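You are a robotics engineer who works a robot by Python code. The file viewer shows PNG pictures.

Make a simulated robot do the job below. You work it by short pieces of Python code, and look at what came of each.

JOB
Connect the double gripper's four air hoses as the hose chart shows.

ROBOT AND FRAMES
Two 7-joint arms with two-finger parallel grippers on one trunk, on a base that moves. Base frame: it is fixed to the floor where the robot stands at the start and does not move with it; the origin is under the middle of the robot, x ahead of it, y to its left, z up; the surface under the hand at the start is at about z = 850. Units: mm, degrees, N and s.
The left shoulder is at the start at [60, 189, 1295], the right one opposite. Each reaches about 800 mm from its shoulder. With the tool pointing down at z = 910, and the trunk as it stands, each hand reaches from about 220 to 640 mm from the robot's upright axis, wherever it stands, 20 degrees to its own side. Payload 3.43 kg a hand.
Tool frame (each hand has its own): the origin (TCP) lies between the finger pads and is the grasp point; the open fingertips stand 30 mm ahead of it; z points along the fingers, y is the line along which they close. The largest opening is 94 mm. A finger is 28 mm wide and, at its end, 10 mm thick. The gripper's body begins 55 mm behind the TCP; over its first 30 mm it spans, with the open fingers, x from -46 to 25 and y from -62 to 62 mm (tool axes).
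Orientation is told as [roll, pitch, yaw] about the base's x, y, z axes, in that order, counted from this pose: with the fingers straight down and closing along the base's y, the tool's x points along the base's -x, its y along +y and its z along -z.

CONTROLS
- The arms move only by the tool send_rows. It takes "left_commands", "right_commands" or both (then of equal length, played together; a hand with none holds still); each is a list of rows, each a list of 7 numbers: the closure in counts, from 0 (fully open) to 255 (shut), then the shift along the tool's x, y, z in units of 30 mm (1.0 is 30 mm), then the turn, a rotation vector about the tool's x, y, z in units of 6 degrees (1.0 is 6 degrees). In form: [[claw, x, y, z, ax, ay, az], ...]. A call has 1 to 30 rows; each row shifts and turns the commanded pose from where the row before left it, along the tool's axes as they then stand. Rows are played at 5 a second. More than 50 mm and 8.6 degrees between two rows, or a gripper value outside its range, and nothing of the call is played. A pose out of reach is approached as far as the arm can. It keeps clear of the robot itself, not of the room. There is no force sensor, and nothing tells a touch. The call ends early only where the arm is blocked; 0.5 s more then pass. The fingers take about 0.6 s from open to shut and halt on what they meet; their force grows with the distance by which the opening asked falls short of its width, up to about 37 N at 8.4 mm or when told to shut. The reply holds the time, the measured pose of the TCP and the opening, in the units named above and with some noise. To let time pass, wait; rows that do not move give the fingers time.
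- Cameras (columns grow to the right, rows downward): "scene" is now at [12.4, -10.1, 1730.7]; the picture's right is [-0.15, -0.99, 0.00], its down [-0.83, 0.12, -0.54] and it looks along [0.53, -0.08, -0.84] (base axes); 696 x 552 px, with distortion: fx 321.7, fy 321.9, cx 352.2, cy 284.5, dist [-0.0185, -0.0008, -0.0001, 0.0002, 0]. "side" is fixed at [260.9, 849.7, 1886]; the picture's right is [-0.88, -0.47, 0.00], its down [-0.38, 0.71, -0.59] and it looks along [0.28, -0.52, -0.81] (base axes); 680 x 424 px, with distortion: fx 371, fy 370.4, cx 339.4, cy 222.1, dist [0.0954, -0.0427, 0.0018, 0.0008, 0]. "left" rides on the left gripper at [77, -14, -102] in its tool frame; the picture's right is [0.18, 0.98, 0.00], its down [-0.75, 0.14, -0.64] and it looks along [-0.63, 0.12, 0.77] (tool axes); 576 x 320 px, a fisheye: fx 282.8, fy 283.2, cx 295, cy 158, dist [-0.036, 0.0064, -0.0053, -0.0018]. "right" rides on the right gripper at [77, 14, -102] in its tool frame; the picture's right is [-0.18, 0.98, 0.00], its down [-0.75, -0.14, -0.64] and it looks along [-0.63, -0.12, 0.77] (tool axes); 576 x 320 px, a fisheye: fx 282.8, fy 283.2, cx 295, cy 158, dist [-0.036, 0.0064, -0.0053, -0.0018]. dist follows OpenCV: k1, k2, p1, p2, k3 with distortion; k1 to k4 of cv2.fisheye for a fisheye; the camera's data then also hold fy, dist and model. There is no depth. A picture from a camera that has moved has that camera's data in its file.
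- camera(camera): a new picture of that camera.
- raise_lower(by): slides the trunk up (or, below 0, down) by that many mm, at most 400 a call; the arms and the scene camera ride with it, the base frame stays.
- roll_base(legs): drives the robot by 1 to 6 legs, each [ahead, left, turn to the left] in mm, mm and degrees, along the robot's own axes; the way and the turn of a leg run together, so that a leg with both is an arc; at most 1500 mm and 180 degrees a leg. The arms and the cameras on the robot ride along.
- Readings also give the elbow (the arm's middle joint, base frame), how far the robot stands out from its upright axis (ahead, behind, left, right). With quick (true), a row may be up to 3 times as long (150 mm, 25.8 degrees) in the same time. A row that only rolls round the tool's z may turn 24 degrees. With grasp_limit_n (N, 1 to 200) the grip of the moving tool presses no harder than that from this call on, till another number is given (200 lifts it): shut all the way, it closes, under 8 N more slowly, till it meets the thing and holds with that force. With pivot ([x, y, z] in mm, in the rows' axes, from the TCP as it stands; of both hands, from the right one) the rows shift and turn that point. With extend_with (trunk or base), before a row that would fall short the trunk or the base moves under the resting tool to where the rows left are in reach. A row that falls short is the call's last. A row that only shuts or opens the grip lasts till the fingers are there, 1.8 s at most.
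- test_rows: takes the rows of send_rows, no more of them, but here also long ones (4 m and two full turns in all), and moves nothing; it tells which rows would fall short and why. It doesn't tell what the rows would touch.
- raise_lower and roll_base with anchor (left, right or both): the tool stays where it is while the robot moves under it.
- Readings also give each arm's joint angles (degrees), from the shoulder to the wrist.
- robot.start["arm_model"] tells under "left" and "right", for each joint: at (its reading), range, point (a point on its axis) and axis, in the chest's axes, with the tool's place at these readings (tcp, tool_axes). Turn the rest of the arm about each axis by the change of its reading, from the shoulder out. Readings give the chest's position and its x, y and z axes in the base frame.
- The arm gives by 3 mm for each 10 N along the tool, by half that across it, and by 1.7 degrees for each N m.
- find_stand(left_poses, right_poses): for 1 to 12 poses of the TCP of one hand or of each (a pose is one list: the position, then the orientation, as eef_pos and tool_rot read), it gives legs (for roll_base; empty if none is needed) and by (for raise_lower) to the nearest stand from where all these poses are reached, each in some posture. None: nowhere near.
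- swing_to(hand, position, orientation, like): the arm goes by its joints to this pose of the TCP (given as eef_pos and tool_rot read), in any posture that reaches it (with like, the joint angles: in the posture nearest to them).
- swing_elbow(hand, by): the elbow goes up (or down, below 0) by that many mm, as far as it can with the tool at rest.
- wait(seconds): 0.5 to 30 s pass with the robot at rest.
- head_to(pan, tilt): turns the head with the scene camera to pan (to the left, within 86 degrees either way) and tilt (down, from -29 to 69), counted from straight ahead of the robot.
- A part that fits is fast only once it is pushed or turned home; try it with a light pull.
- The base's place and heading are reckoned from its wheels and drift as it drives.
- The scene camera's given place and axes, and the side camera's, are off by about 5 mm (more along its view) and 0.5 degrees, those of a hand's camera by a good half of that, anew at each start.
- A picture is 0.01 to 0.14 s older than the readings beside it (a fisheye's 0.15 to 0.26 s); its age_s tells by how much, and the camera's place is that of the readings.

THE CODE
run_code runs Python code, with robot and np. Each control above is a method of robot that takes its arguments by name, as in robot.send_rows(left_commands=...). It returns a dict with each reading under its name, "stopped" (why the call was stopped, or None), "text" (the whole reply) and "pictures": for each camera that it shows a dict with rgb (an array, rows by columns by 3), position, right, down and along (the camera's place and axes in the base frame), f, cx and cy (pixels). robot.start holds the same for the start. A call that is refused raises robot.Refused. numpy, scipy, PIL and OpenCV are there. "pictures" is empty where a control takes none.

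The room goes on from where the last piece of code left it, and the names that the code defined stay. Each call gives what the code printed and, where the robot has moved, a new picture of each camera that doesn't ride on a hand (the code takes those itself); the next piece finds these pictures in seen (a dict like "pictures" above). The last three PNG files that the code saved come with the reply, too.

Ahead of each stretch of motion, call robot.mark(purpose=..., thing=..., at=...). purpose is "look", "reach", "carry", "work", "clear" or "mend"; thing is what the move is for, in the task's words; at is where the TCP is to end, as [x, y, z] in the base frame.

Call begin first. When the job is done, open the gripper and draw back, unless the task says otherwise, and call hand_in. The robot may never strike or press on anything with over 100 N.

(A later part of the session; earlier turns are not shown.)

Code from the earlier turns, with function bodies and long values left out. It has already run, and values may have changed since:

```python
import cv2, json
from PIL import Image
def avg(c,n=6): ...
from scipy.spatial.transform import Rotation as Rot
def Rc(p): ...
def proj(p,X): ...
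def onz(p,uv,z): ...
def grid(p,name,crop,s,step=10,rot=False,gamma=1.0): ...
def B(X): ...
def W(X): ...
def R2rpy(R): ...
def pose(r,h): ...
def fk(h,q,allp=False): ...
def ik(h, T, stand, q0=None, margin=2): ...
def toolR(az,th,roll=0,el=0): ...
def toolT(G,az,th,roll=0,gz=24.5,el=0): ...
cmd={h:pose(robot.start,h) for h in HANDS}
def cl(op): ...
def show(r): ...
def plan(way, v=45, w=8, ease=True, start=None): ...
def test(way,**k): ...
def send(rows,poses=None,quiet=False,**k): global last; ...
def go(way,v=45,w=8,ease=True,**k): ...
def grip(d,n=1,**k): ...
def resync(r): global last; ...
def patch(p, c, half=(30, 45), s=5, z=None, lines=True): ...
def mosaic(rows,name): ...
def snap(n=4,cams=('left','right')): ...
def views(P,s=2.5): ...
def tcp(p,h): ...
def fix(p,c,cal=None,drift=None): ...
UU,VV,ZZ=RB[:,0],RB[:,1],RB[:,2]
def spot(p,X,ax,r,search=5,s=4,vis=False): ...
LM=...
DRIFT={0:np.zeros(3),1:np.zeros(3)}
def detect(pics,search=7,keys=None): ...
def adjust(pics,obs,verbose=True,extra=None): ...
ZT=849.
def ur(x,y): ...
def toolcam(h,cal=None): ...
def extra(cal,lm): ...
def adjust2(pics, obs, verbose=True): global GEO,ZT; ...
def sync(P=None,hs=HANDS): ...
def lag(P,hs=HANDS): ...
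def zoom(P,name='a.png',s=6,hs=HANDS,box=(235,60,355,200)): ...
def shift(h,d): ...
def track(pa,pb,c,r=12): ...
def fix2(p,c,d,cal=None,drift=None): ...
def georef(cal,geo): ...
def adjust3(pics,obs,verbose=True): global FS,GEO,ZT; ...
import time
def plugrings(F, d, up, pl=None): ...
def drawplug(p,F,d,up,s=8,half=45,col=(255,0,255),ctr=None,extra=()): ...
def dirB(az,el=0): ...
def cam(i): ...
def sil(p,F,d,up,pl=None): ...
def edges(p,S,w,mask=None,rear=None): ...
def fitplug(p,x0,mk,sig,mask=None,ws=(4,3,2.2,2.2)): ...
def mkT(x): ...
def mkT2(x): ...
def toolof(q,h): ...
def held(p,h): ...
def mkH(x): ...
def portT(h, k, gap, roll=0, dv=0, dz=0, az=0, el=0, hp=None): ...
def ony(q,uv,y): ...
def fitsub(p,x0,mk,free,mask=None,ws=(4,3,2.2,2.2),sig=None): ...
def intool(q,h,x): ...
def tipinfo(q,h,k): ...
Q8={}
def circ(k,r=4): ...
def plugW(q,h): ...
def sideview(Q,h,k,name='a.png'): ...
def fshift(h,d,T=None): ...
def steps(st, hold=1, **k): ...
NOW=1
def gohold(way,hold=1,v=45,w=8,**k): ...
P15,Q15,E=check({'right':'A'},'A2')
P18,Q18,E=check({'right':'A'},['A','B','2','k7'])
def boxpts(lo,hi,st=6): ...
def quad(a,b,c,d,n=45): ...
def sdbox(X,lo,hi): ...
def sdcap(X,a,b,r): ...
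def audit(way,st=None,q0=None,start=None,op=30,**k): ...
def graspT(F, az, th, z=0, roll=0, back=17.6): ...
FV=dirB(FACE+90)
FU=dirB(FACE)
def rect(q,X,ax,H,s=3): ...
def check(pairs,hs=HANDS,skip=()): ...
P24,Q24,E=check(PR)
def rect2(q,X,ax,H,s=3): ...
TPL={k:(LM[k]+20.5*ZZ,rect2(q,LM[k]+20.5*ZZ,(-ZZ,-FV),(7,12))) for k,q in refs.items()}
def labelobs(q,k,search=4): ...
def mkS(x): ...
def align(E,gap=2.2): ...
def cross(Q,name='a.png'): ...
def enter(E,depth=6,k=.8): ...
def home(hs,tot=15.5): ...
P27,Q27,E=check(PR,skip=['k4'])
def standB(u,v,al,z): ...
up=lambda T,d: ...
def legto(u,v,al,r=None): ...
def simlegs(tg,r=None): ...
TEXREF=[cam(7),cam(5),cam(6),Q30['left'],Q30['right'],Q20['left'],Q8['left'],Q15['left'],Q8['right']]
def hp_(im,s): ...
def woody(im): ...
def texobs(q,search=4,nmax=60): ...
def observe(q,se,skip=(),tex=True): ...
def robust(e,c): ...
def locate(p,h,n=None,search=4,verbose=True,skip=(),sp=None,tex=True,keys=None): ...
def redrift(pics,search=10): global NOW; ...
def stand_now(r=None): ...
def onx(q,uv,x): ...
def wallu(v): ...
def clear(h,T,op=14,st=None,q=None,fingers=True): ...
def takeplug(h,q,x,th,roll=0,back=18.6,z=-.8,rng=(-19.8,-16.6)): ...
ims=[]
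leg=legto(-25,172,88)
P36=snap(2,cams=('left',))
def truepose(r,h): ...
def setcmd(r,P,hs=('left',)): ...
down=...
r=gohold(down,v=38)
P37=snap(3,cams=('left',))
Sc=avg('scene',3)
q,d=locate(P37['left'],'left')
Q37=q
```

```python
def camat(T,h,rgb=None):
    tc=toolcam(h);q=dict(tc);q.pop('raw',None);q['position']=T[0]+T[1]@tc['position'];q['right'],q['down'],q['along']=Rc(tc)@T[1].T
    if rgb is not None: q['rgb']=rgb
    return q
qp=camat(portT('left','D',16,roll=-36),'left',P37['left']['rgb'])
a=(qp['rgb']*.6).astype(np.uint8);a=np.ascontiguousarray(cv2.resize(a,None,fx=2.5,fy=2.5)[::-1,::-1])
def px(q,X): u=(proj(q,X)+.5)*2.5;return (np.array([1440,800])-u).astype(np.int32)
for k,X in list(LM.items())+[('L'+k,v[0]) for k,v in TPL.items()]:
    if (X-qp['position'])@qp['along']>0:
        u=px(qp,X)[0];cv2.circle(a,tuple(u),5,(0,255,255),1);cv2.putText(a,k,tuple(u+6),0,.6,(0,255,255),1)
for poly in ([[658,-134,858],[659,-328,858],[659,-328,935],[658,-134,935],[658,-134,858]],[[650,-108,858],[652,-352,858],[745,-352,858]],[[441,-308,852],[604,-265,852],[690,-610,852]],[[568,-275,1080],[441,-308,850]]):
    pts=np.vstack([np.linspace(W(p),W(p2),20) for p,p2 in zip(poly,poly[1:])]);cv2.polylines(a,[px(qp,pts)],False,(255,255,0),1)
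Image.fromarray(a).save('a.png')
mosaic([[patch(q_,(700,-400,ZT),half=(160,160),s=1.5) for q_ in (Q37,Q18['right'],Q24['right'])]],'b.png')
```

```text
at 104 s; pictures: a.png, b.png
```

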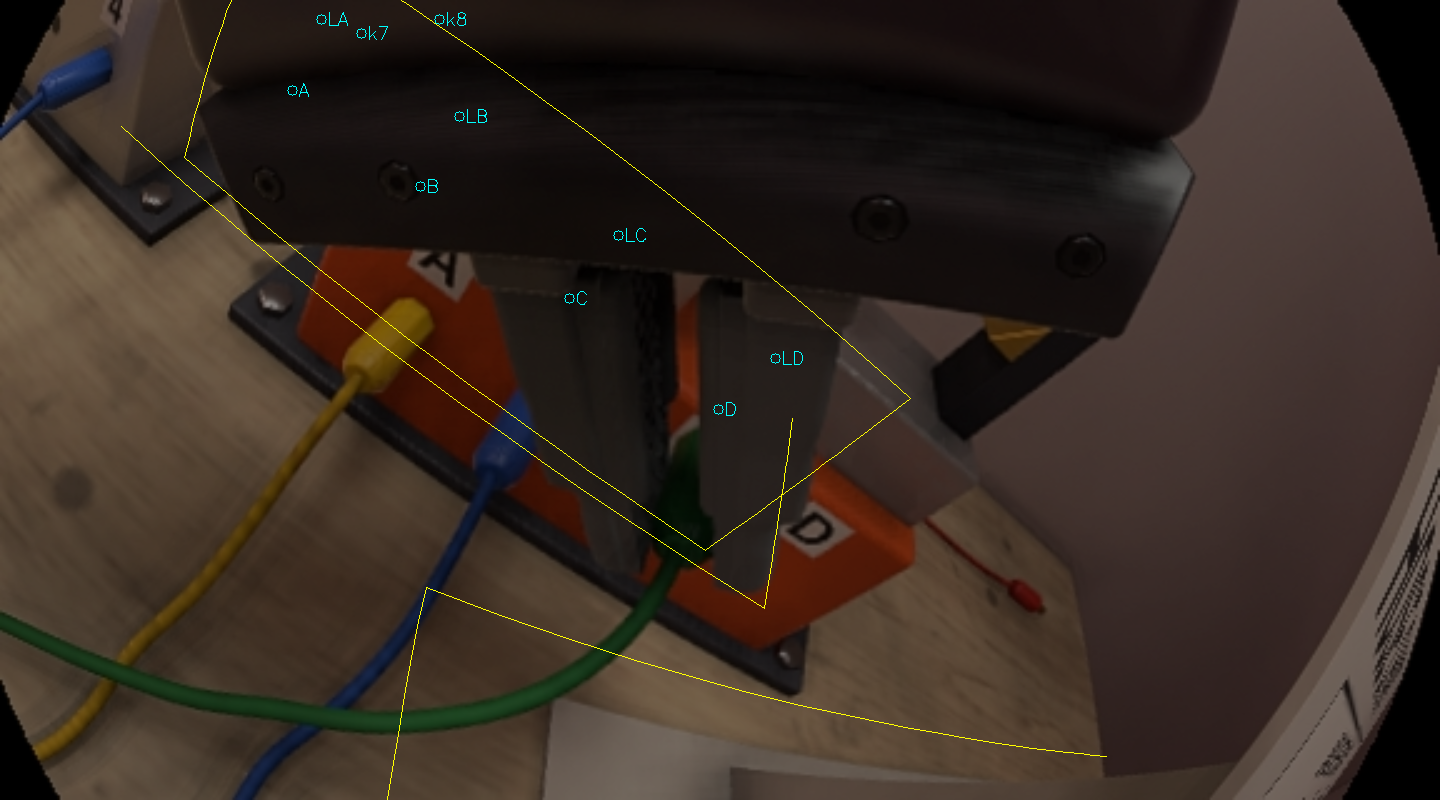

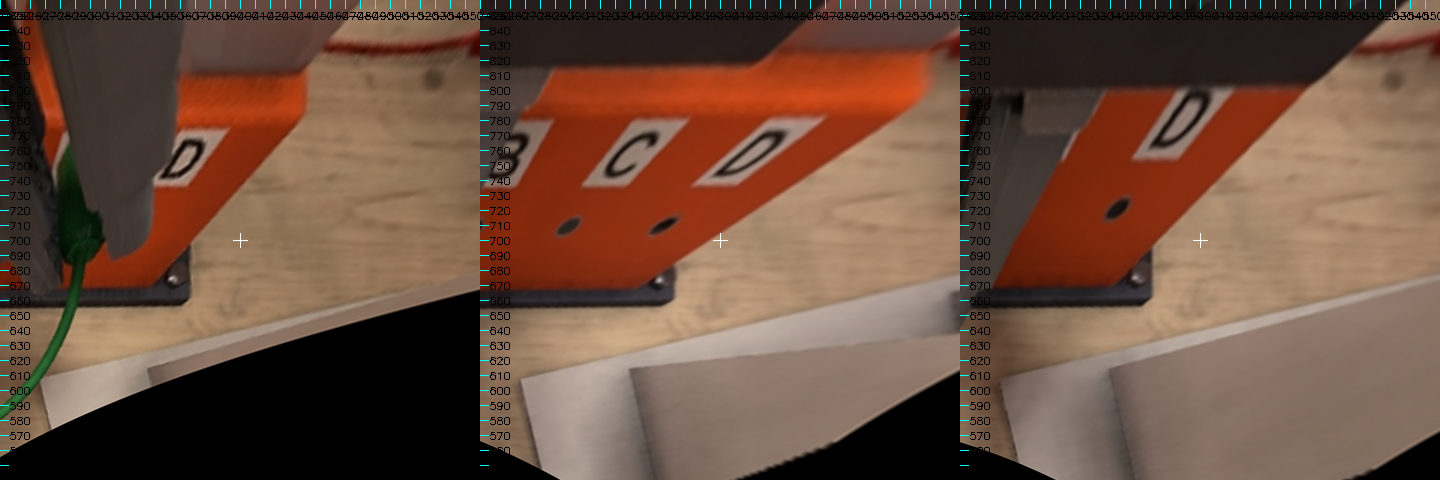

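```python
GT={}
def genobs(q,name,search=4):
    X,ax,H,t=GT[name];im=rect2(q,X,ax,(H+search,H+search),2)
    if im is None: return None
    f=lambda a:np.dstack([cv2.GaussianBlur(g,(0,0),1.6)-cv2.GaussianBlur(g,(0,0),6) for g in (np.log(a[...,0]+8),np.log(a[...,2]+8))]).astype(np.float32)
    m=int(2*(t.shape[0]/4-H-.25));tt=f(t)[m:-m,m:-m]
    c=cv2.matchTemplate(f(im),tt,cv2.TM_CCOEFF_NORMED);i,j=np.unravel_index(c.argmax(),c.shape)
    if c[i,j]<.75 or i in(0,c.shape[0]-1) or j in(0,c.shape[1]-1): return None
    di=.5*(c[i-1,j]-c[i+1,j])/(c[i-1,j]-2*c[i,j]+c[i+1,j]);dj=.5*(c[i,j-1]-c[i,j+1])/(c[i,j-1]-2*c[i,j]+c[i,j+1])
    o=(np.array([i+di,j+dj])-(c.shape[0]-1)/2)/2
    return proj(q,X+o[0]*ax[0]+o[1]*ax[1])[0],o,c[i,j]
def addGT(name,q,uv,z,H,ax=None):
    ax=ax or (UU,VV);X=onz(q,uv,z) if z else uv;GT[name]=(X,ax,H,rect2(q,X,ax,(H+4,H+4),2))
QQ=[('8r',Q8['right']),('15r',Q15['right']),('18r',Q18['right']),('24r',Q24['right']),('27r',Q27['right']),('6',cam(6)),('37',Q37)]
def rep(name): print('  ',name,B(GT[name][0]),[(n,genobs(q,name)[1].round(1).tolist(),round(float(genobs(q,name)[2]),2)) for n,q in QQ if genobs(q,name)])
for z in (851,853,855):
    addGT('foot',Q24['right'],ur(925,634),z,10);rep('foot')
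    addGT('gusset',Q24['right'],ur(1118,550),z,9);rep('gusset')
for z in (851,854,857):
    addGT('plateR',Q24['right'],ur(1104,444),z,9);rep('plateR')
    addGT('plateL',Q24['right'],ur(337,575),z,9);rep('plateL')
    addGT('boltL',Q24['right'],ur(365,524),z+4,9);rep('boltL')
```

```text
foot [ 605.02 -267.06  851.  ] [('8r', [1.4, -1.0], 0.82), ('15r', [0.3, -0.6], 0.9), ('18r', [0.1, -0.6], 0.94), ('24r', [-0.0, -0.0], 1.0), ('27r', [-0.1, -0.0], 0.91), ('6', [0.6, 0.0], 0.85)]
   gusset [ 613.31 -339.08  851.  ] [('8r', [2.5, -1.0], 0.88), ('15r', [-0.2, -1.2], 0.92), ('18r', [-0.3, -0.7], 0.9), ('24r', [-0.0, -0.0], 1.0), ('27r', [-0.3, 0.6], 0.87)]
   foot [ 604.  -266.2  853. ] [('8r', [0.5, -0.5], 0.82), ('15r', [0.3, -0.1], 0.91), ('18r', [0.4, -0.1], 0.94), ('24r', [-0.0, -0.0], 1.0), ('27r', [0.2, -0.1], 0.91), ('6', [0.4, 0.0], 0.85)]
   gusset [ 612.18 -337.3   853.  ] [('8r', [1.7, -0.4], 0.88), ('15r', [-0.2, -0.7], 0.92), ('18r', [-0.1, -0.2], 0.9), ('24r', [-0.0, -0.0], 1.0), ('27r', [-0.1, 0.5], 0.88)]
   foot [ 602.98 -265.33  855.  ] [('8r', [-0.4, 0.0], 0.83), ('15r', [0.2, 0.4], 0.91), ('18r', [0.6, 0.4], 0.94), ('24r', [-0.0, -0.0], 1.0), ('27r', [0.5, -0.1], 0.92), ('6', [0.2, -0.1], 0.85)]
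   gusset [ 611.05 -335.52  855.  ] [('8r', [0.8, -0.1], 0.88), ('15r', [-0.2, -0.1], 0.93), ('18r', [0.2, 0.4], 0.9), ('24r', [-0.0, -0.0], 1.0), ('27r', [0.2, 0.6], 0.87)]
   plateR [ 656.56 -362.16  851.  ] [('8r', [1.1, -0.5], 0.94), ('15r', [0.1, -1.3], 0.98), ('18r', [-0.2, -1.2], 0.95), ('24r', [-0.0, 0.0], 1.0), ('27r', [-0.5, -0.0], 0.98), ('37', [-0.0, 0.5], 0.98)]
   plateL [ 653.29 -103.92  851.  ] [('8r', [0.8, -1.3], 0.86), ('15r', [0.0, -0.9], 0.96), ('18r', [-0.3, -1.1], 0.95), ('24r', [0.0, -0.0], 1.0), ('27r', [-0.3, -0.2], 0.97), ('6', [0.4, -2.9], 0.85), ('37', [-0.0, -0.1], 0.99)]
   boltL [ 669.52 -112.94  855.  ] [('8r', [2.9, -1.9], 0.89), ('15r', [0.2, -1.5], 0.92), ('18r', [-0.7, -2.0], 0.93), ('24r', [0.0, -0.0], 1.0), ('27r', [-0.9, -0.1], 0.99), ('37', [-0.1, -0.5], 0.97)]
   plateR [ 654.05 -359.05  854.  ] [('8r', [-0.1, -0.0], 0.94), ('15r', [0.0, -0.5], 0.98), ('18r', [0.3, -0.5], 0.95), ('24r', [-0.0, 0.0], 1.0), ('27r', [-0.0, -0.1], 0.98), ('37', [0.2, 0.2], 0.97)]
   plateL [ 650.84 -105.73  854.  ] [('8r', [-0.4, -0.5], 0.87), ('15r', [0.0, -0.0], 0.96), ('18r', [0.1, -0.1], 0.96), ('24r', [0.0, -0.0], 1.0), ('27r', [0.1, -0.0], 0.98), ('6', [0.5, -1.1], 0.85), ('37', [0.1, 0.2], 0.98)]
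   boltL [ 666.69 -114.62  858.  ] [('8r', [1.5, -0.9], 0.89), ('15r', [0.1, -0.6], 0.92), ('18r', [-0.3, -0.9], 0.92), ('24r', [0.0, -0.0], 1.0), ('27r', [-0.5, -0.0], 0.99), ('37', [0.1, -0.1], 0.96)]
   plateR [ 651.54 -355.94  857.  ] [('8r', [-1.5, 0.9], 0.94), ('15r', [-0.1, 0.3], 0.98), ('18r', [0.7, 0.7], 0.95), ('24r', [-0.0, 0.0], 1.0), ('27r', [0.4, -0.2], 0.97), ('37', [0.4, -0.7], 0.98)]
   plateL [ 648.39 -107.54  857.  ] [('8r', [-1.6, 0.4], 0.87), ('15r', [0.1, 0.9], 0.96), ('18r', [0.6, 0.8], 0.96), ('24r', [-0.0, -0.0], 1.0), ('27r', [0.6, 0.1], 0.98), ('6', [0.7, 0.8], 0.85), ('37', [0.3, 0.7], 0.98)]
   boltL [ 663.86 -116.3   861.  ] [('8r', [0.2, 0.1], 0.88), ('15r', [0.1, 0.4], 0.92), ('18r', [0.2, 0.0], 0.93), ('24r', [0.0, -0.0], 1.0), ('27r', [0.0, 0.1], 0.99), ('37', [0.5, 0.2], 0.96)]
at 104 s; pictures: none, as the robot has not moved
```

```python
addGT('foot',Q24['right'],ur(925,634),854,10);addGT('gusset',Q24['right'],ur(1118,550),854.5,9);addGT('plateR',Q24['right'],ur(1104,444),854.6,9);addGT('plateL',Q24['right'],ur(337,575),854.3,9);addGT('boltL',Q24['right'],ur(365,524),860.5,9)
_observe=observe
def observe(q,se,skip=(),tex=True):
    ob=_observe(q,se,skip,tex)
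    if tex:
        for n in GT:
            if n in skip or np.linalg.norm(GT[n][0]-q['position'])>380: continue
            o=genobs(q,n,int(max(se,3)))
            if o: ob.append((n,GT[n][0],o[0],.35))
    return ob
TEXREF+=[Q18['right'],Q24['right'],Q15['right'],Q24['left']]
q,d=locate(P37['left'],'left');Q37=q;tipinfo(q,'left','D');TEXREF.append(Q37)
cmd['left']=toolof(q,'left')
way={'left':[(portT('left','D',23,roll=-36,dv=18,dz=16),None),(portT('left','D',17,roll=-36),None)]}
audit(way,op=14,v=22)
r=gohold(way,v=22,hold=2)
PR={'left':'D'};LH=('left',)
P38,Q38,E=check(PR,LH);views(P38);print('lag',B(toolof(Q38['left'],'left')[0])-B(cmd['left'][0]))
mosaic([[drawplug(Q38['left'],*plugW(Q38['left'],'left'),extra=[circ('D')])]],'a.png')
```

```text
left dpose [-0.37 -0.57 -1.18] [-0.03  0.02 -0.03] +- [0.23 0.24 0.25] k1:0.1 LD:0.1 plateR:0.0 plateL:0.2 boltL:0.3 tex 4 0.17
left D tip-port (in,left,up) [-19.41  55.27  50.72] axis az,el [ 0.01 -0.13]
left 5 rows {'chart': (20, 'cam', 4), 'valve': (130, 'housing', 0), 'orange': (20, 'f-', 4), 'wall': (268, 'bump', 4)} ik err 0.0 j6 [20. 22.] q end [ 53.  67.   6.  71.  81.  20. -34.]
t 105.9 stopped: None base [-58.4, 165.0, -77.1] chest z 1200.8
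  left B [ 614.36 -285.78  920.  ] rot [-36.7, -10.7, 19.2] open 12.5 err [-1.93 -1.36 -0.36] [ 0.04 -0.21 -0.18] q [52.2, 64.6, 8.1, 71.5, 83.8, 19.3, -37.2]
  right B [-206.88 -183.29 1075.5 ] rot [-0.2, -0.2, -76.7] open 39.8 err [-0.83 -3.64 -0.4 ] [-0.    0.1  -0.19] q [1.4, 8.2, 14.5, 125.2, -0.2, 31.8, -1.4]
left dpose [ 0.67  0.63 -0.94] [-0.01 -0.   -0.02] +- [0.31 0.19 0.37] foot:0.3 gusset:0.9 plateR:0.4 plateL:1.6 tex 5 0.3
left D tip-port (in,left,up) [-5.84  1.24  1.22] axis az,el [0.02 0.22]
lag [-1.34  1.19  1.1 ]
at 106 s; pictures: scene, side, left.png, a.png
```

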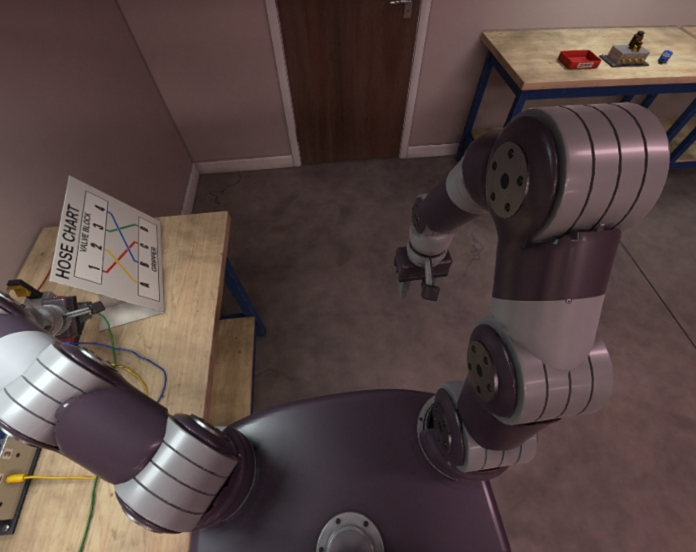

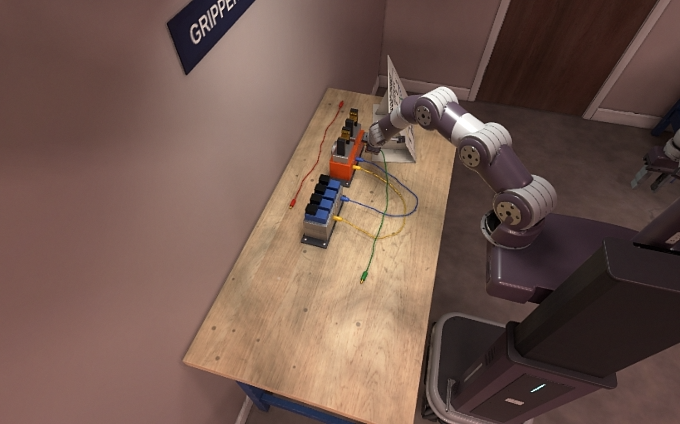

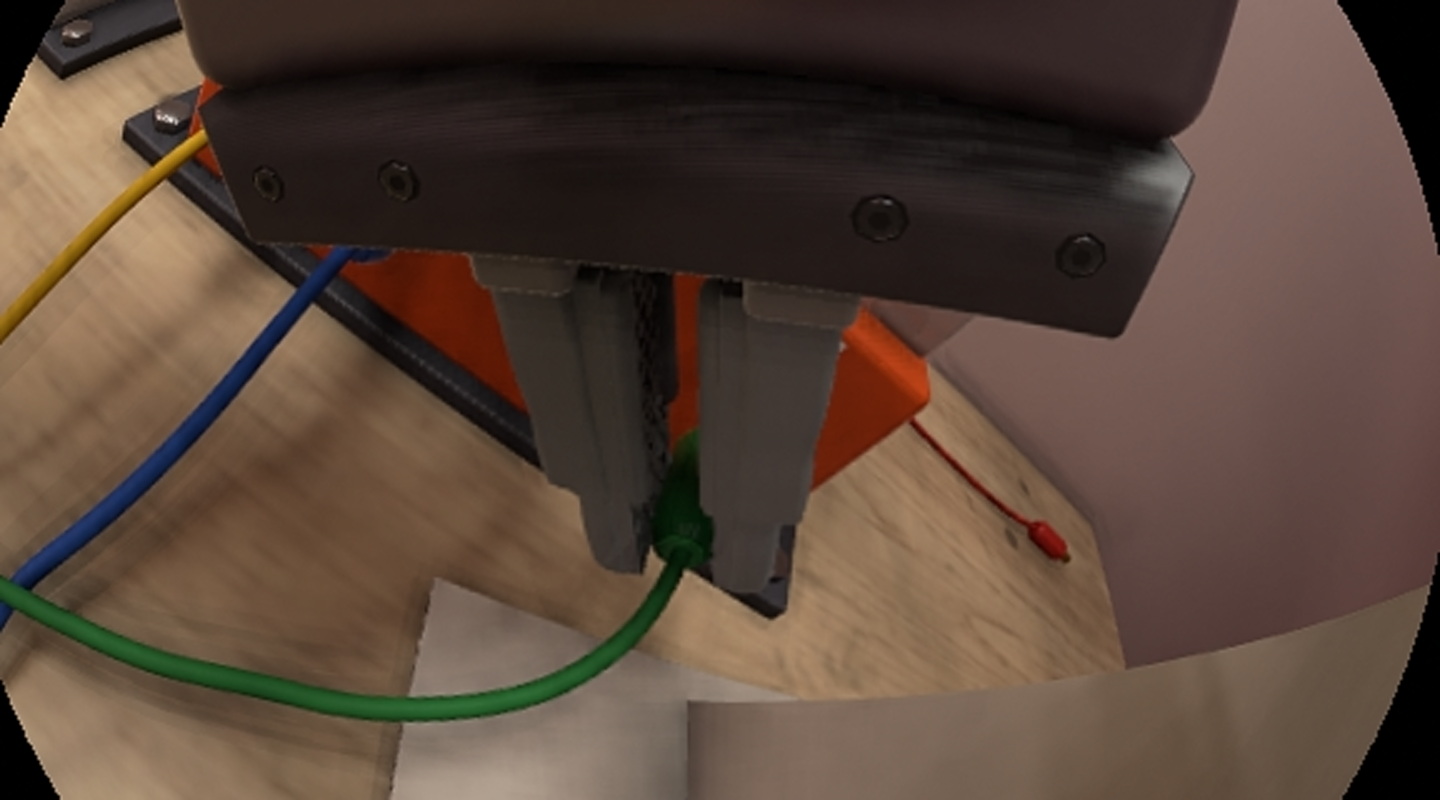

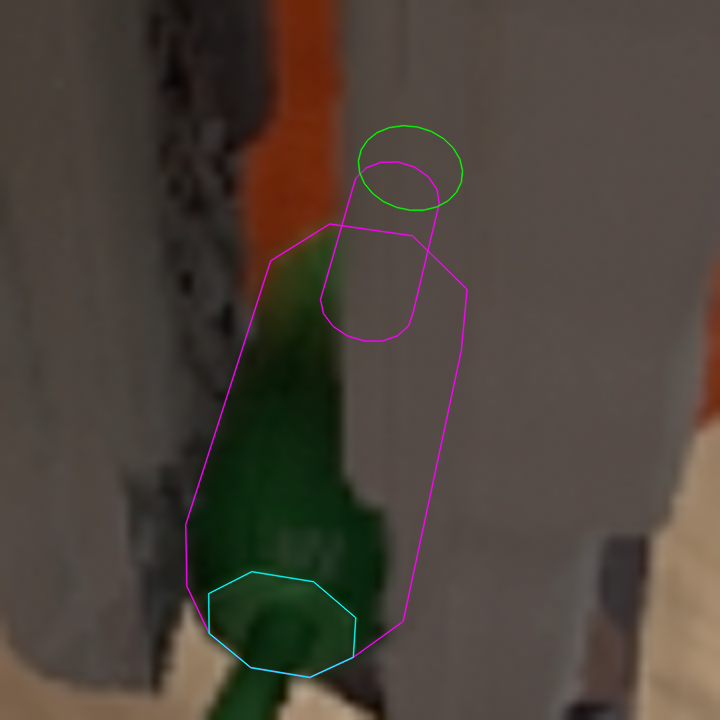

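```python
def edgepos(q,X,t,n,L=10,w=4,ch=lambda a:np.log(a[...,0]+8)-np.log(a[...,2]+8)):
    im=rect2(q,X,(n,t),(w,L),4)
    if im is None: return np.nan
    pr=ch(im).mean(1);a,b=pr[:4].mean(),pr[-4:].mean();return -w+2*w*np.clip((pr-b)/(a-b),0,1).mean()
XR=LM['D']-29.5*FV
ims=[]
for n,q in [('15r',Q15['right']),('18r',Q18['right']),('24r',Q24['right']),('37',Q37),('38',Q38['left'])]:
    print(n,'right edge',[round(edgepos(q,XR+dz*ZZ,ZZ,FV,6),2) for dz in (10,20)],'bottom edge',[round(edgepos(q,LM['C']+dv*FV-43*ZZ,FV,ZZ,6),2) for dv in (5,15)],B(q['position']))
    ims.append(np.clip(rect2(q,LM['D']+15*FV-5*ZZ,(-ZZ,-FV),(55,58),2.4),0,255).astype(np.uint8)[:264,:278])
mosaic([ims],'a.png')
_G=dict(GT)
addGT('plateL',Q37,GT['plateL'][0],None,6);addGT('plateR',Q37,GT['plateR'][0],None,5);addGT('boltL',Q37,GT['boltL'][0],None,6)
addGT('vplateR',Q24['right'],ur(226,584),854.3,8);addGT('vboltR',Q24['right'],ur(194,542),860.5,7)
QQ.append(('38',Q38['left']))
for n in GT: rep(n)
q,d=locate(P38['left'],'left',skip=['D']);E={'left':tipinfo(q,'left','D')}
```

```text
15r right edge [np.float32(-1.98), np.float32(-1.98)] bottom edge [np.float32(2.69), np.float32(2.67)] [ 522.18 -153.32 1010.86]
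18r right edge [np.float32(-1.49), np.float32(-1.49)] bottom edge [np.float32(2.59), np.float32(2.63)] [ 542.98 -154.67 1013.32]
24r right edge [np.float32(-2.35), np.float32(-2.35)] bottom edge [np.float32(1.19), np.float32(0.26)] [ 524.59 -198.9  1008.5 ]
37 right edge [np.float32(-2.61), np.float32(-2.66)] bottom edge [np.float32(2.64), np.float32(2.75)] [ 508.88 -196.99 1043.92]
38 right edge [np.float32(-3.32), np.float32(-3.05)] bottom edge [np.float32(3.02), np.float32(3.01)] [ 522.49 -251.14  993.76]
   foot [ 603.49 -265.77  854.  ] [('8r', [0.1, -0.2], 0.82), ('15r', [0.2, 0.1], 0.91), ('18r', [0.4, 0.2], 0.93), ('24r', [-0.0, -0.0], 1.0), ('27r', [0.3, -0.1], 0.91), ('6', [0.3, 0.1], 0.84), ('38', [-0.1, -0.1], 0.92)]
   gusset [ 611.34 -335.96  854.5 ] [('8r', [1.0, -0.1], 0.88), ('15r', [-0.1, -0.3], 0.92), ('18r', [0.2, 0.2], 0.9), ('24r', [-0.0, -0.0], 1.0), ('27r', [0.1, 0.6], 0.88), ('38', [0.7, -0.0], 0.92)]
   plateR [ 653.55 -358.43  854.6 ] [('8r', [-0.5, 0.6], 0.93), ('15r', [-0.1, -0.2], 0.96), ('18r', [0.5, -0.4], 0.97), ('24r', [-0.0, 0.1], 0.98), ('27r', [0.0, -0.1], 0.99), ('6', [-3.6, -3.7], 0.77), ('37', [0.2, 0.2], 0.99), ('38', [-0.5, 0.2], 0.95)]
   plateL [ 650.59 -105.91  854.3 ] [('8r', [-0.6, -0.7], 0.87), ('15r', [0.0, -0.1], 0.98), ('18r', [0.0, -0.3], 0.98), ('24r', [-0.1, -0.3], 0.99), ('27r', [0.1, -0.4], 0.98), ('6', [0.5, -1.0], 0.88), ('37', [0.1, -0.0], 1.0), ('38', [0.0, 1.4], 0.91)]
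   boltL [ 664.33 -116.02  860.5 ] [('8r', [0.5, -0.3], 0.9), ('15r', [-0.1, -0.1], 0.95), ('18r', [-0.1, -0.5], 0.97), ('24r', [-0.2, -0.1], 0.97), ('27r', [-0.3, 0.0], 0.97), ('37', [0.1, 0.1], 1.0), ('38', [0.5, 2.5], 0.9)]
   vplateR [650.15 -62.81 854.3 ] [('8r', [-0.9, 0.8], 0.94), ('15r', [0.1, 0.8], 0.97), ('18r', [0.3, 0.6], 0.96), ('24r', [0.0, 0.0], 1.0), ('27r', [0.3, 0.1], 0.99), ('6', [0.5, 2.5], 0.86), ('37', [0.1, 0.4], 0.98), ('38', [-0.4, 0.5], 0.89)]
   vboltR [663.85 -47.7  860.5 ] [('8r', [0.8, -0.4], 0.91), ('15r', [0.3, -0.1], 0.96), ('18r', [0.0, -0.2], 0.96), ('24r', [-0.0, -0.0], 1.0), ('27r', [-0.2, -0.1], 0.97), ('37', [0.2, 0.1], 0.96), ('38', [0.7, 3.4], 0.94)]
left dpose [ 1.09  0.35 -1.47] [-0.04 -0.02 -0.07] +- [0.22 0.22 0.24] foot:0.7 gusset:1.2 plateR:0.9 plateL:0.3 boltL:1.2 vplateR:0.5 vboltR:1.1 tex 5 0.21
left D tip-port (in,left,up) [-5.43  0.92  0.71] axis az,el [-0.03  0.22]
at 106 s; pictures: a.png
```

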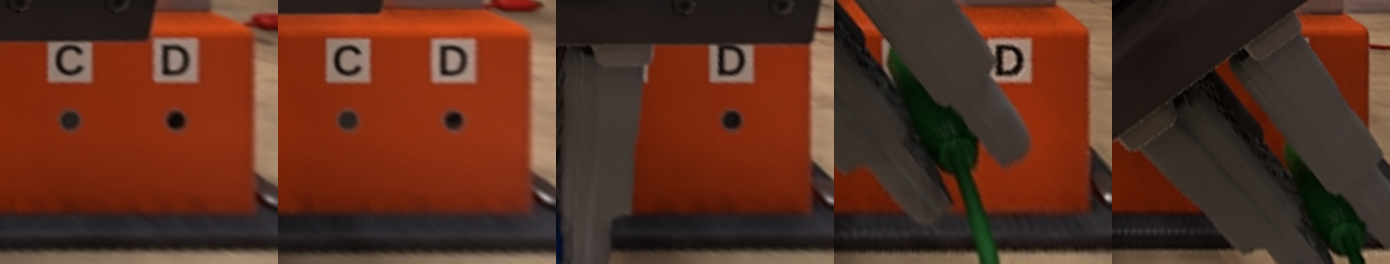

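```python
def moved(q,d):
    q=dict(q);q['position']=q['position']+d[0]*FU+d[1]*FV+d[2]*ZZ;return q
Q38c=moved(Q38['left'],[.1,-.14,-.33]);E={'left':tipinfo(Q38c,'left','D')}
GT0=dict(GT)
for n,H in (('foot',10),('gusset',9),('plateL',7),('boltL',6),('vplateR',7)): addGT(n,Q38c,GT[n][0],None,H)
del GT['plateR'],GT['vboltR']
addGT('cornerR',Q38c,LM['D']-31*FV+35*ZZ,None,5,(ZZ,FV))
TEXREF.append(Q38c)
robot.mark(purpose='work',thing='green plug into port D',at=list(portT('left','D',0,roll=-36)[0]))
r=align(E,2.3)
P39,Q39,E=check(PR,LH)
```

```text
left D tip-port (in,left,up) [-5.74  1.1   0.89] axis az,el [0.02 0.22]
t 106.7 stopped: None base [-58.4, 165.0, -77.1] chest z 1200.8
  left B [ 618.56 -286.18  921.2 ] rot [-36.7, -10.7, 19.1] open 12.5 err [-1.19 -0.7   1.74] [ 0.04 -0.21 -0.28] q [52.3, 66.1, 6.6, 70.8, 81.2, 19.5, -34.6]
  right B [-206.7  -183.43 1075.5 ] rot [-0.2, -0.2, -76.7] open 39.8 err [-0.65 -3.78 -0.4 ] [-0.    0.1  -0.19] q [1.4, 8.3, 14.5, 125.2, -0.2, 31.8, -1.4]
left dpose [-0.28  0.22  0.09] [ 0.06 -0.03 -0.07] +- [0.19 0.15 0.2 ] foot:0.1 gusset:0.1 plateL:0.1 boltL:0.3 cornerR:0.9 tex 6 0.34
left D tip-port (in,left,up) [-0.84 -0.2   0.94] axis az,el [-0.02  0.27]
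at 107 s; pictures: scene, side
```

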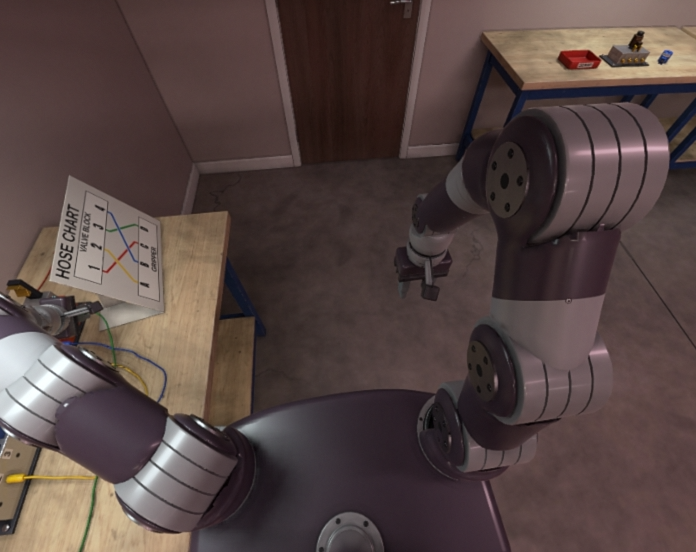

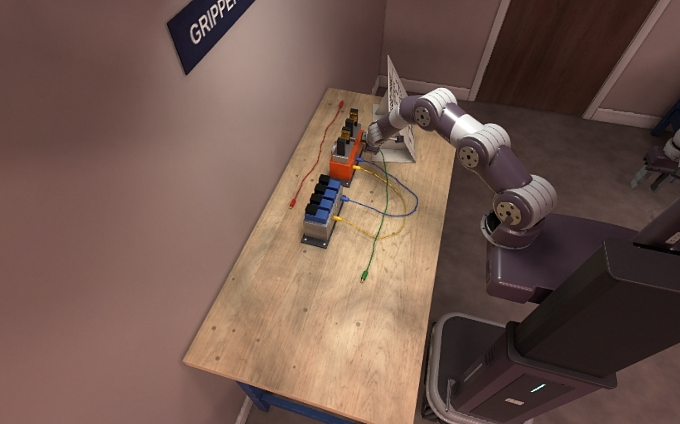

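```python
e=E['left']
r=steps({'left':[(fshift('left',[x,.15,-.9]),None) for x in (0,0,1.2,3,5,6.8)]},hold=2)
P40,Q40,E=check(PR,LH)
mosaic([[drawplug(Q40['left'],*plugW(Q40['left'],'left'),extra=[circ('D')])]],'a.png')
```

```text
t 108.4 stopped: None base [-58.5, 165.0, -77.2] chest z 1201.3
  left B [ 621.32 -285.6   920.  ] rot [-36.7, -10.6, 19.1] open 12.5 err [-5.23 -0.35  1.44] [ 0.03 -0.11 -0.28] q [52.8, 67.4, 5.3, 69.9, 78.6, 20.0, -32.2]
  right B [-207.83 -184.53 1075.6 ] rot [-0.2, -0.2, -76.7] open 39.8 err [-1.78 -4.88 -0.3 ] [-0.    0.1  -0.19] q [1.3, 8.3, 14.5, 125.1, -0.3, 31.8, -1.3]
left dpose [-0.39  0.43  0.06] [ 0.   -0.03  0.01] +- [0.19 0.16 0.21] foot:0.3 gusset:0.4 plateL:0.2 boltL:0.2 cornerR:1.6 tex 5 0.27
left D tip-port (in,left,up) [3.04 0.4  0.07] axis az,el [-0.1   0.13]
at 108 s; pictures: scene, side, a.png
```

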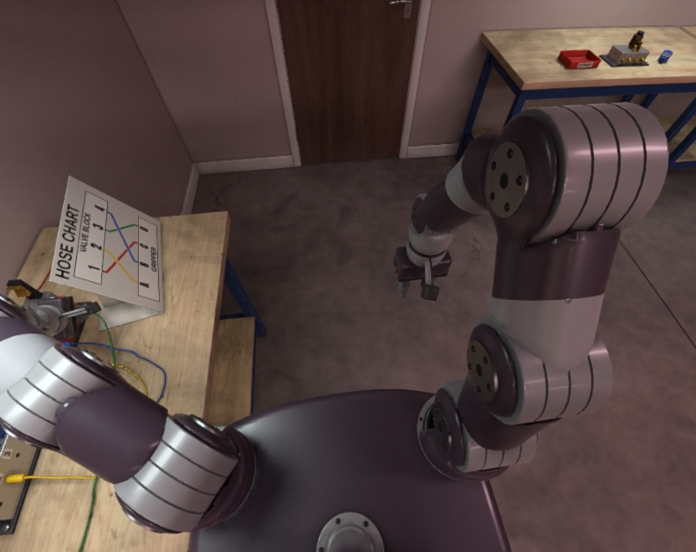

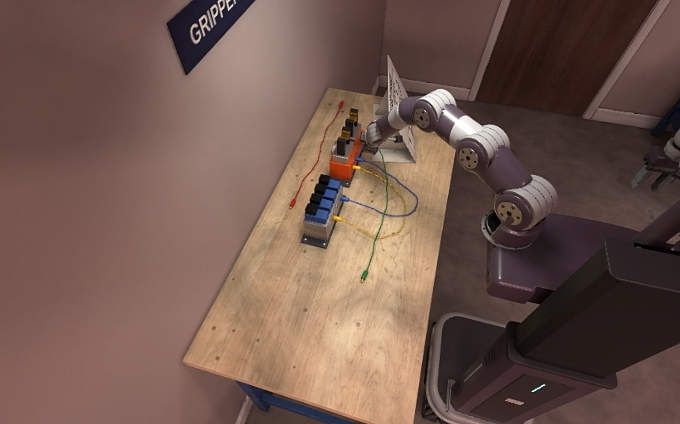

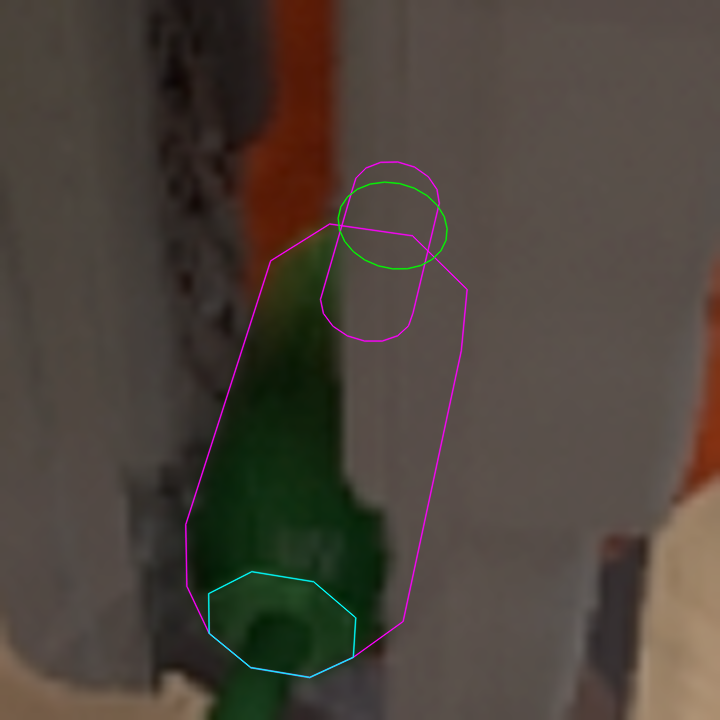

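```python
r=home(LH,16)
P,Q,E=check(PR,LH)
print(E, B(cmd['left'][0])-B(toolof(Q['left'],'left')[0]))
from PIL import Image
Image.fromarray(P['left']['rgb']).resize((1152,640),Image.LANCZOS).save('a.png')
```

```text
t 110.1 stopped: None base [-58.6, 165.0, -77.2] chest z 1201.6
  left B [ 630.3  -285.51  920.7 ] rot [-36.3, -10.0, 18.6] open 12.5 err [-12.24  -0.44   1.04] [ 0.33  0.54 -0.7 ] q [53.6, 71.0, 1.5, 67.7, 70.2, 21.9, -24.1]
  right B [-210.35 -183.33 1075.4 ] rot [-0.1, -0.2, -76.8] open 39.8 err [-4.3  -3.68 -0.5 ] [-0.   -0.   -0.29] q [1.3, 8.3, 14.5, 125.1, -0.3, 31.8, -1.3]
left dpose [ 0.72  1.41 -1.18] [ 0.02 -0.01 -0.06] +- [0.23 0.22 0.26] foot:0.6 plateL:0.2 boltL:1.1 tex 5 0.13
left D tip-port (in,left,up) [12.03  0.24  0.39] axis az,el [-0.46 -0.6 ]
{'left': array([12.03,  0.24,  0.39])} [ 9.3  -1.3  -1.54]
at 110 s; pictures: scene, side, a.png
```

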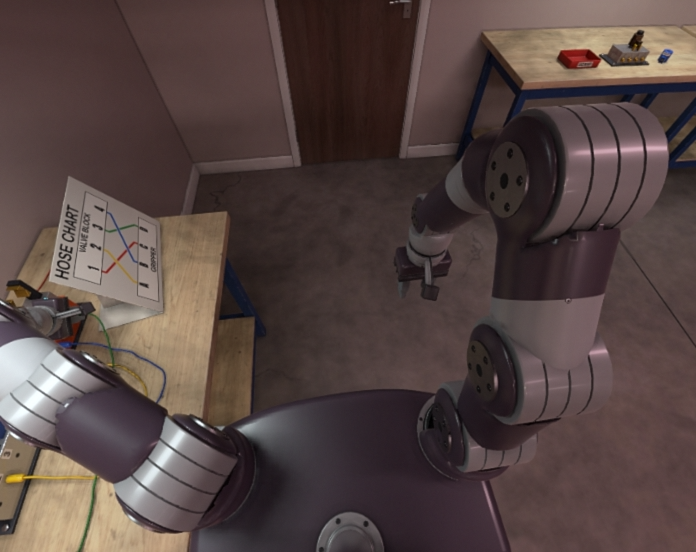

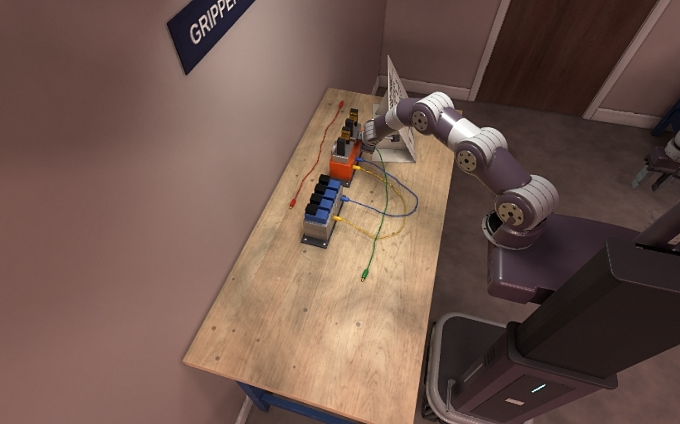

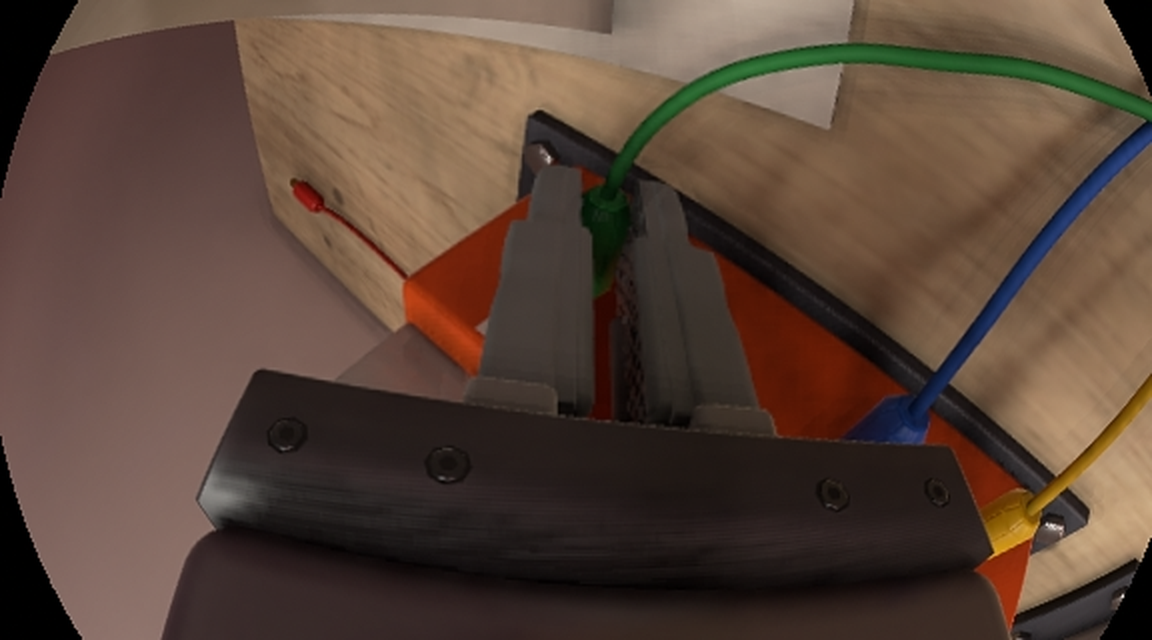

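```python
r=steps({'left':[(fshift('left',[2,0,0]),None)]},hold=2)
P,Q,E=check(PR,LH)
print(E, B(cmd['left'][0])-B(toolof(Q['left'],'left')[0]))
Image.fromarray(P['left']['rgb']).resize((1152,640),Image.LANCZOS).save('a.png')
```

```text
t 110.8 stopped: None base [-58.5, 165.0, -77.2] chest z 1202.5
  left B [ 630.4  -285.53  920.8 ] rot [-36.3, -9.7, 18.4] open 12.5 err [-14.15  -0.48   1.14] [ 0.29  0.83 -0.91] q [53.7, 71.4, 1.1, 67.4, 69.2, 22.2, -23.1]
  right B [-211.13 -183.18 1075.  ] rot [0.0, -0.2, -76.7] open 39.8 err [-5.09 -3.53 -0.9 ] [ 0.   -0.1  -0.19] q [1.3, 8.3, 14.5, 125.1, -0.3, 31.9, -1.3]
left dpose [ 0.24  1.22 -0.8 ] [ 0.02 -0.01 -0.03] +- [0.22 0.2  0.25] foot:0.4 plateL:0.0 boltL:1.0 tex 5 0.17
left D tip-port (in,left,up) [12.02  0.3   0.35] axis az,el [-0.57 -0.74]
{'left': array([12.02,  0.3 ,  0.35])} [11.23 -1.4  -1.59]
at 111 s; pictures: scene, side, a.png
```

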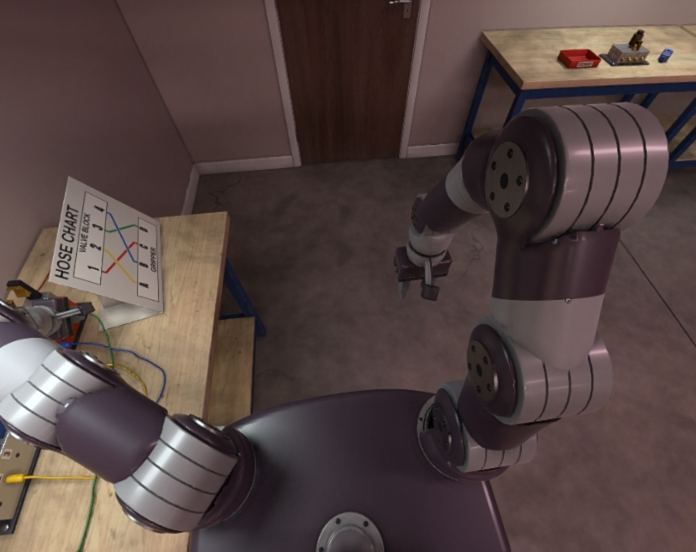

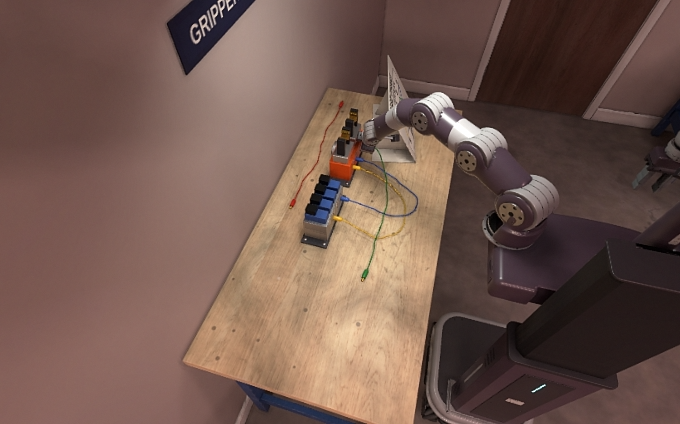

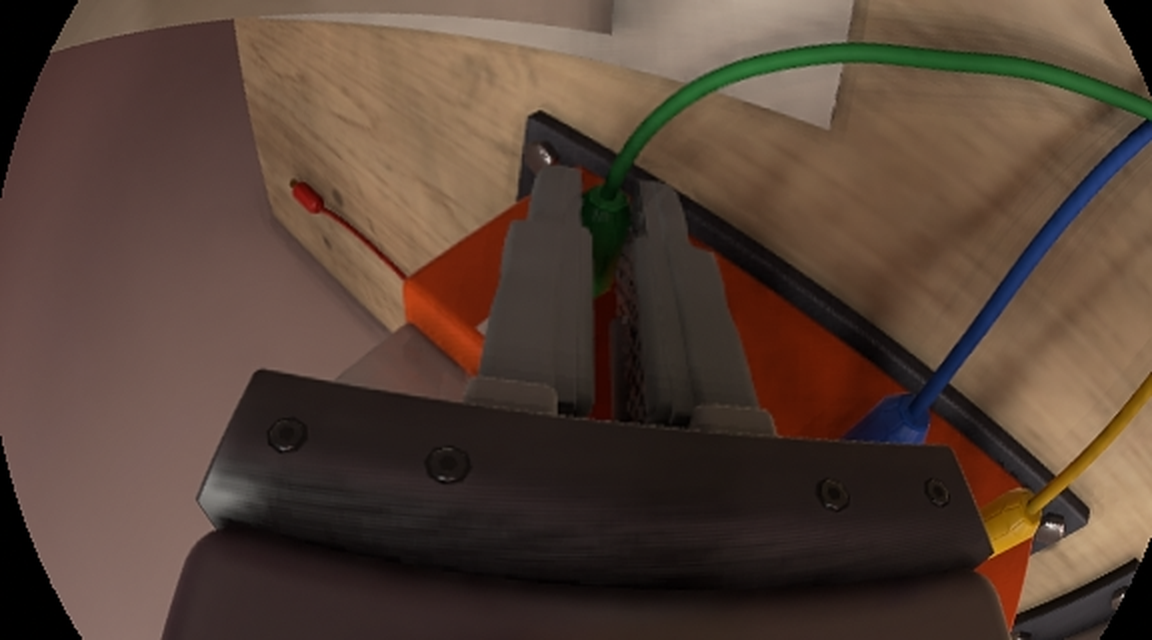

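```python
robot.mark(purpose='work',thing='light pull on the green plug in port D',at=[float(v) for v in fshift('left',[-13.5,0,0])[0]])
r=steps({'left':[(fshift('left',[-13.5*f,1.0*f,0.6*f]),None) for f in (.4,.8,1)]},hold=2)
P,Q,E=check(PR,LH)
print(E, B(cmd['left'][0])-B(toolof(Q['left'],'left')[0]))
Image.fromarray(P['left']['rgb']).resize((1152,640),Image.LANCZOS).save('a.png')
```

```text
t 111.9 stopped: None base [-58.2, 165.0, -77.1] chest z 1201.9
  left B [ 629.95 -285.75  920.3 ] rot [-36.6, -10.5, 19.3] open 12.5 err [-1.08 -1.55  0.04] [ 0.11  0.   -0.06] q [53.1, 68.4, 4.1, 69.0, 75.9, 20.3, -29.6]
  right B [-205.95 -184.8  1076.3 ] rot [-0.2, -0.2, -76.7] open 39.8 err [ 0.1  -5.15  0.4 ] [-0.    0.1  -0.19] q [1.5, 8.2, 14.5, 125.2, -0.2, 31.8, -1.6]
left dpose [ 0.01  1.43 -0.7 ] [-0.   -0.01 -0.05] +- [0.24 0.23 0.25] foot:0.8 plateL:0.0 boltL:0.9 tex 5 0.16
left D tip-port (in,left,up) [12.07  0.28  0.45] axis az,el [0.12 0.11]
{'left': array([12.07,  0.28,  0.45])} [-1.86 -0.14 -0.5 ]
at 112 s; pictures: scene, side, a.png
```

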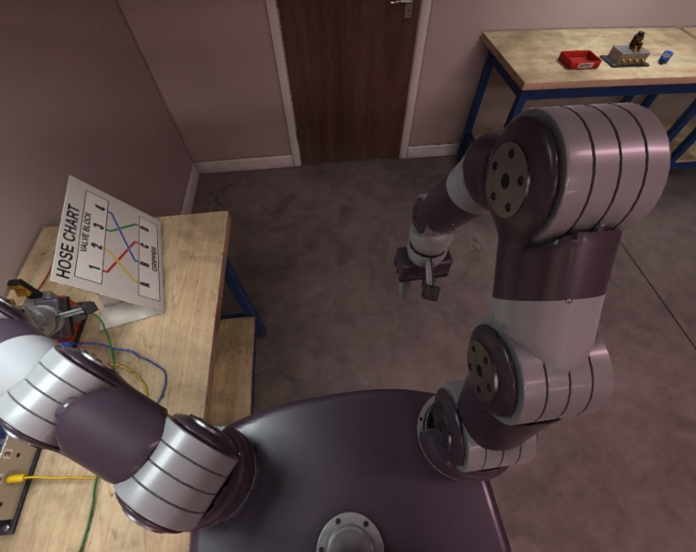

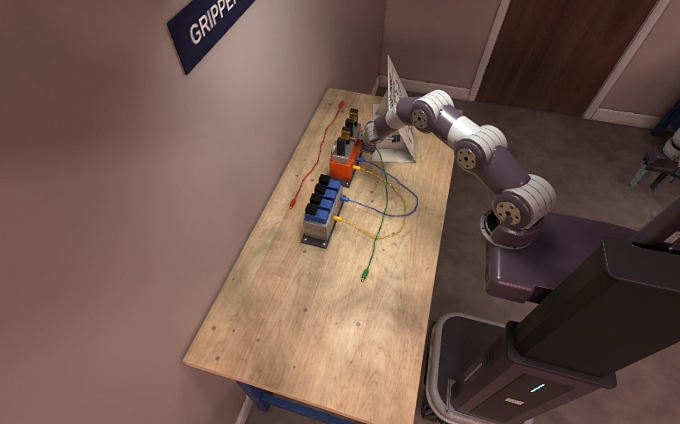

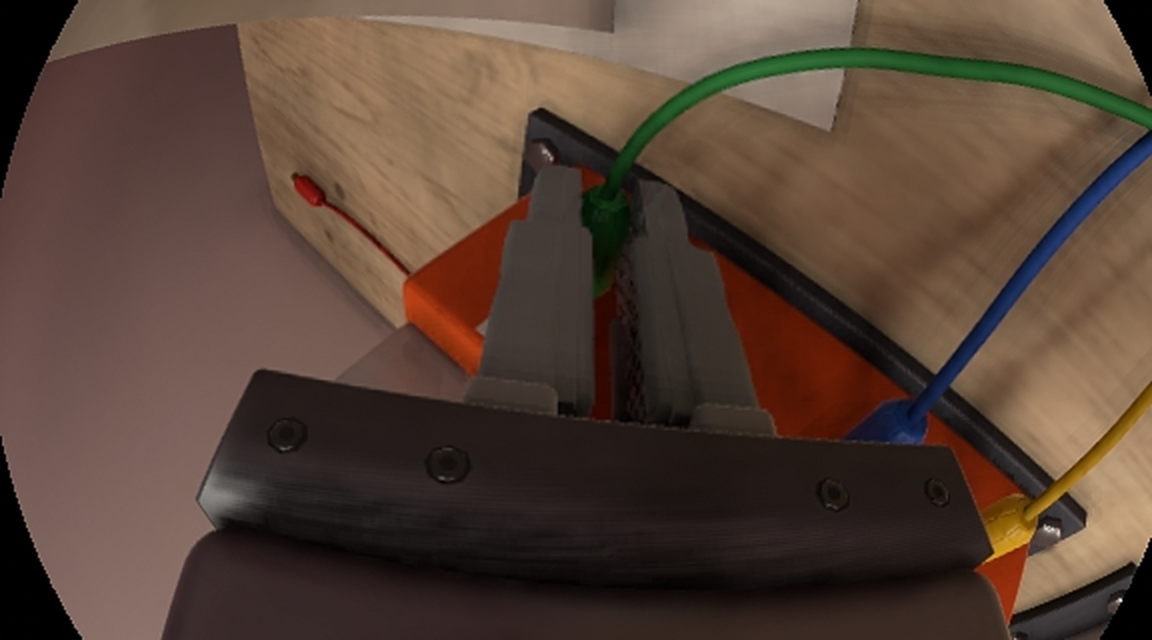

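```python
s=avg('side',6)
a=s['rgb'] if isinstance(s,dict) else s
Image.fromarray(np.clip(a[130:300,290:440],0,255).astype(np.uint8)).resize((900,1020),Image.BICUBIC).save('a.png')
```

```text
at 112 s; pictures: a.png
```

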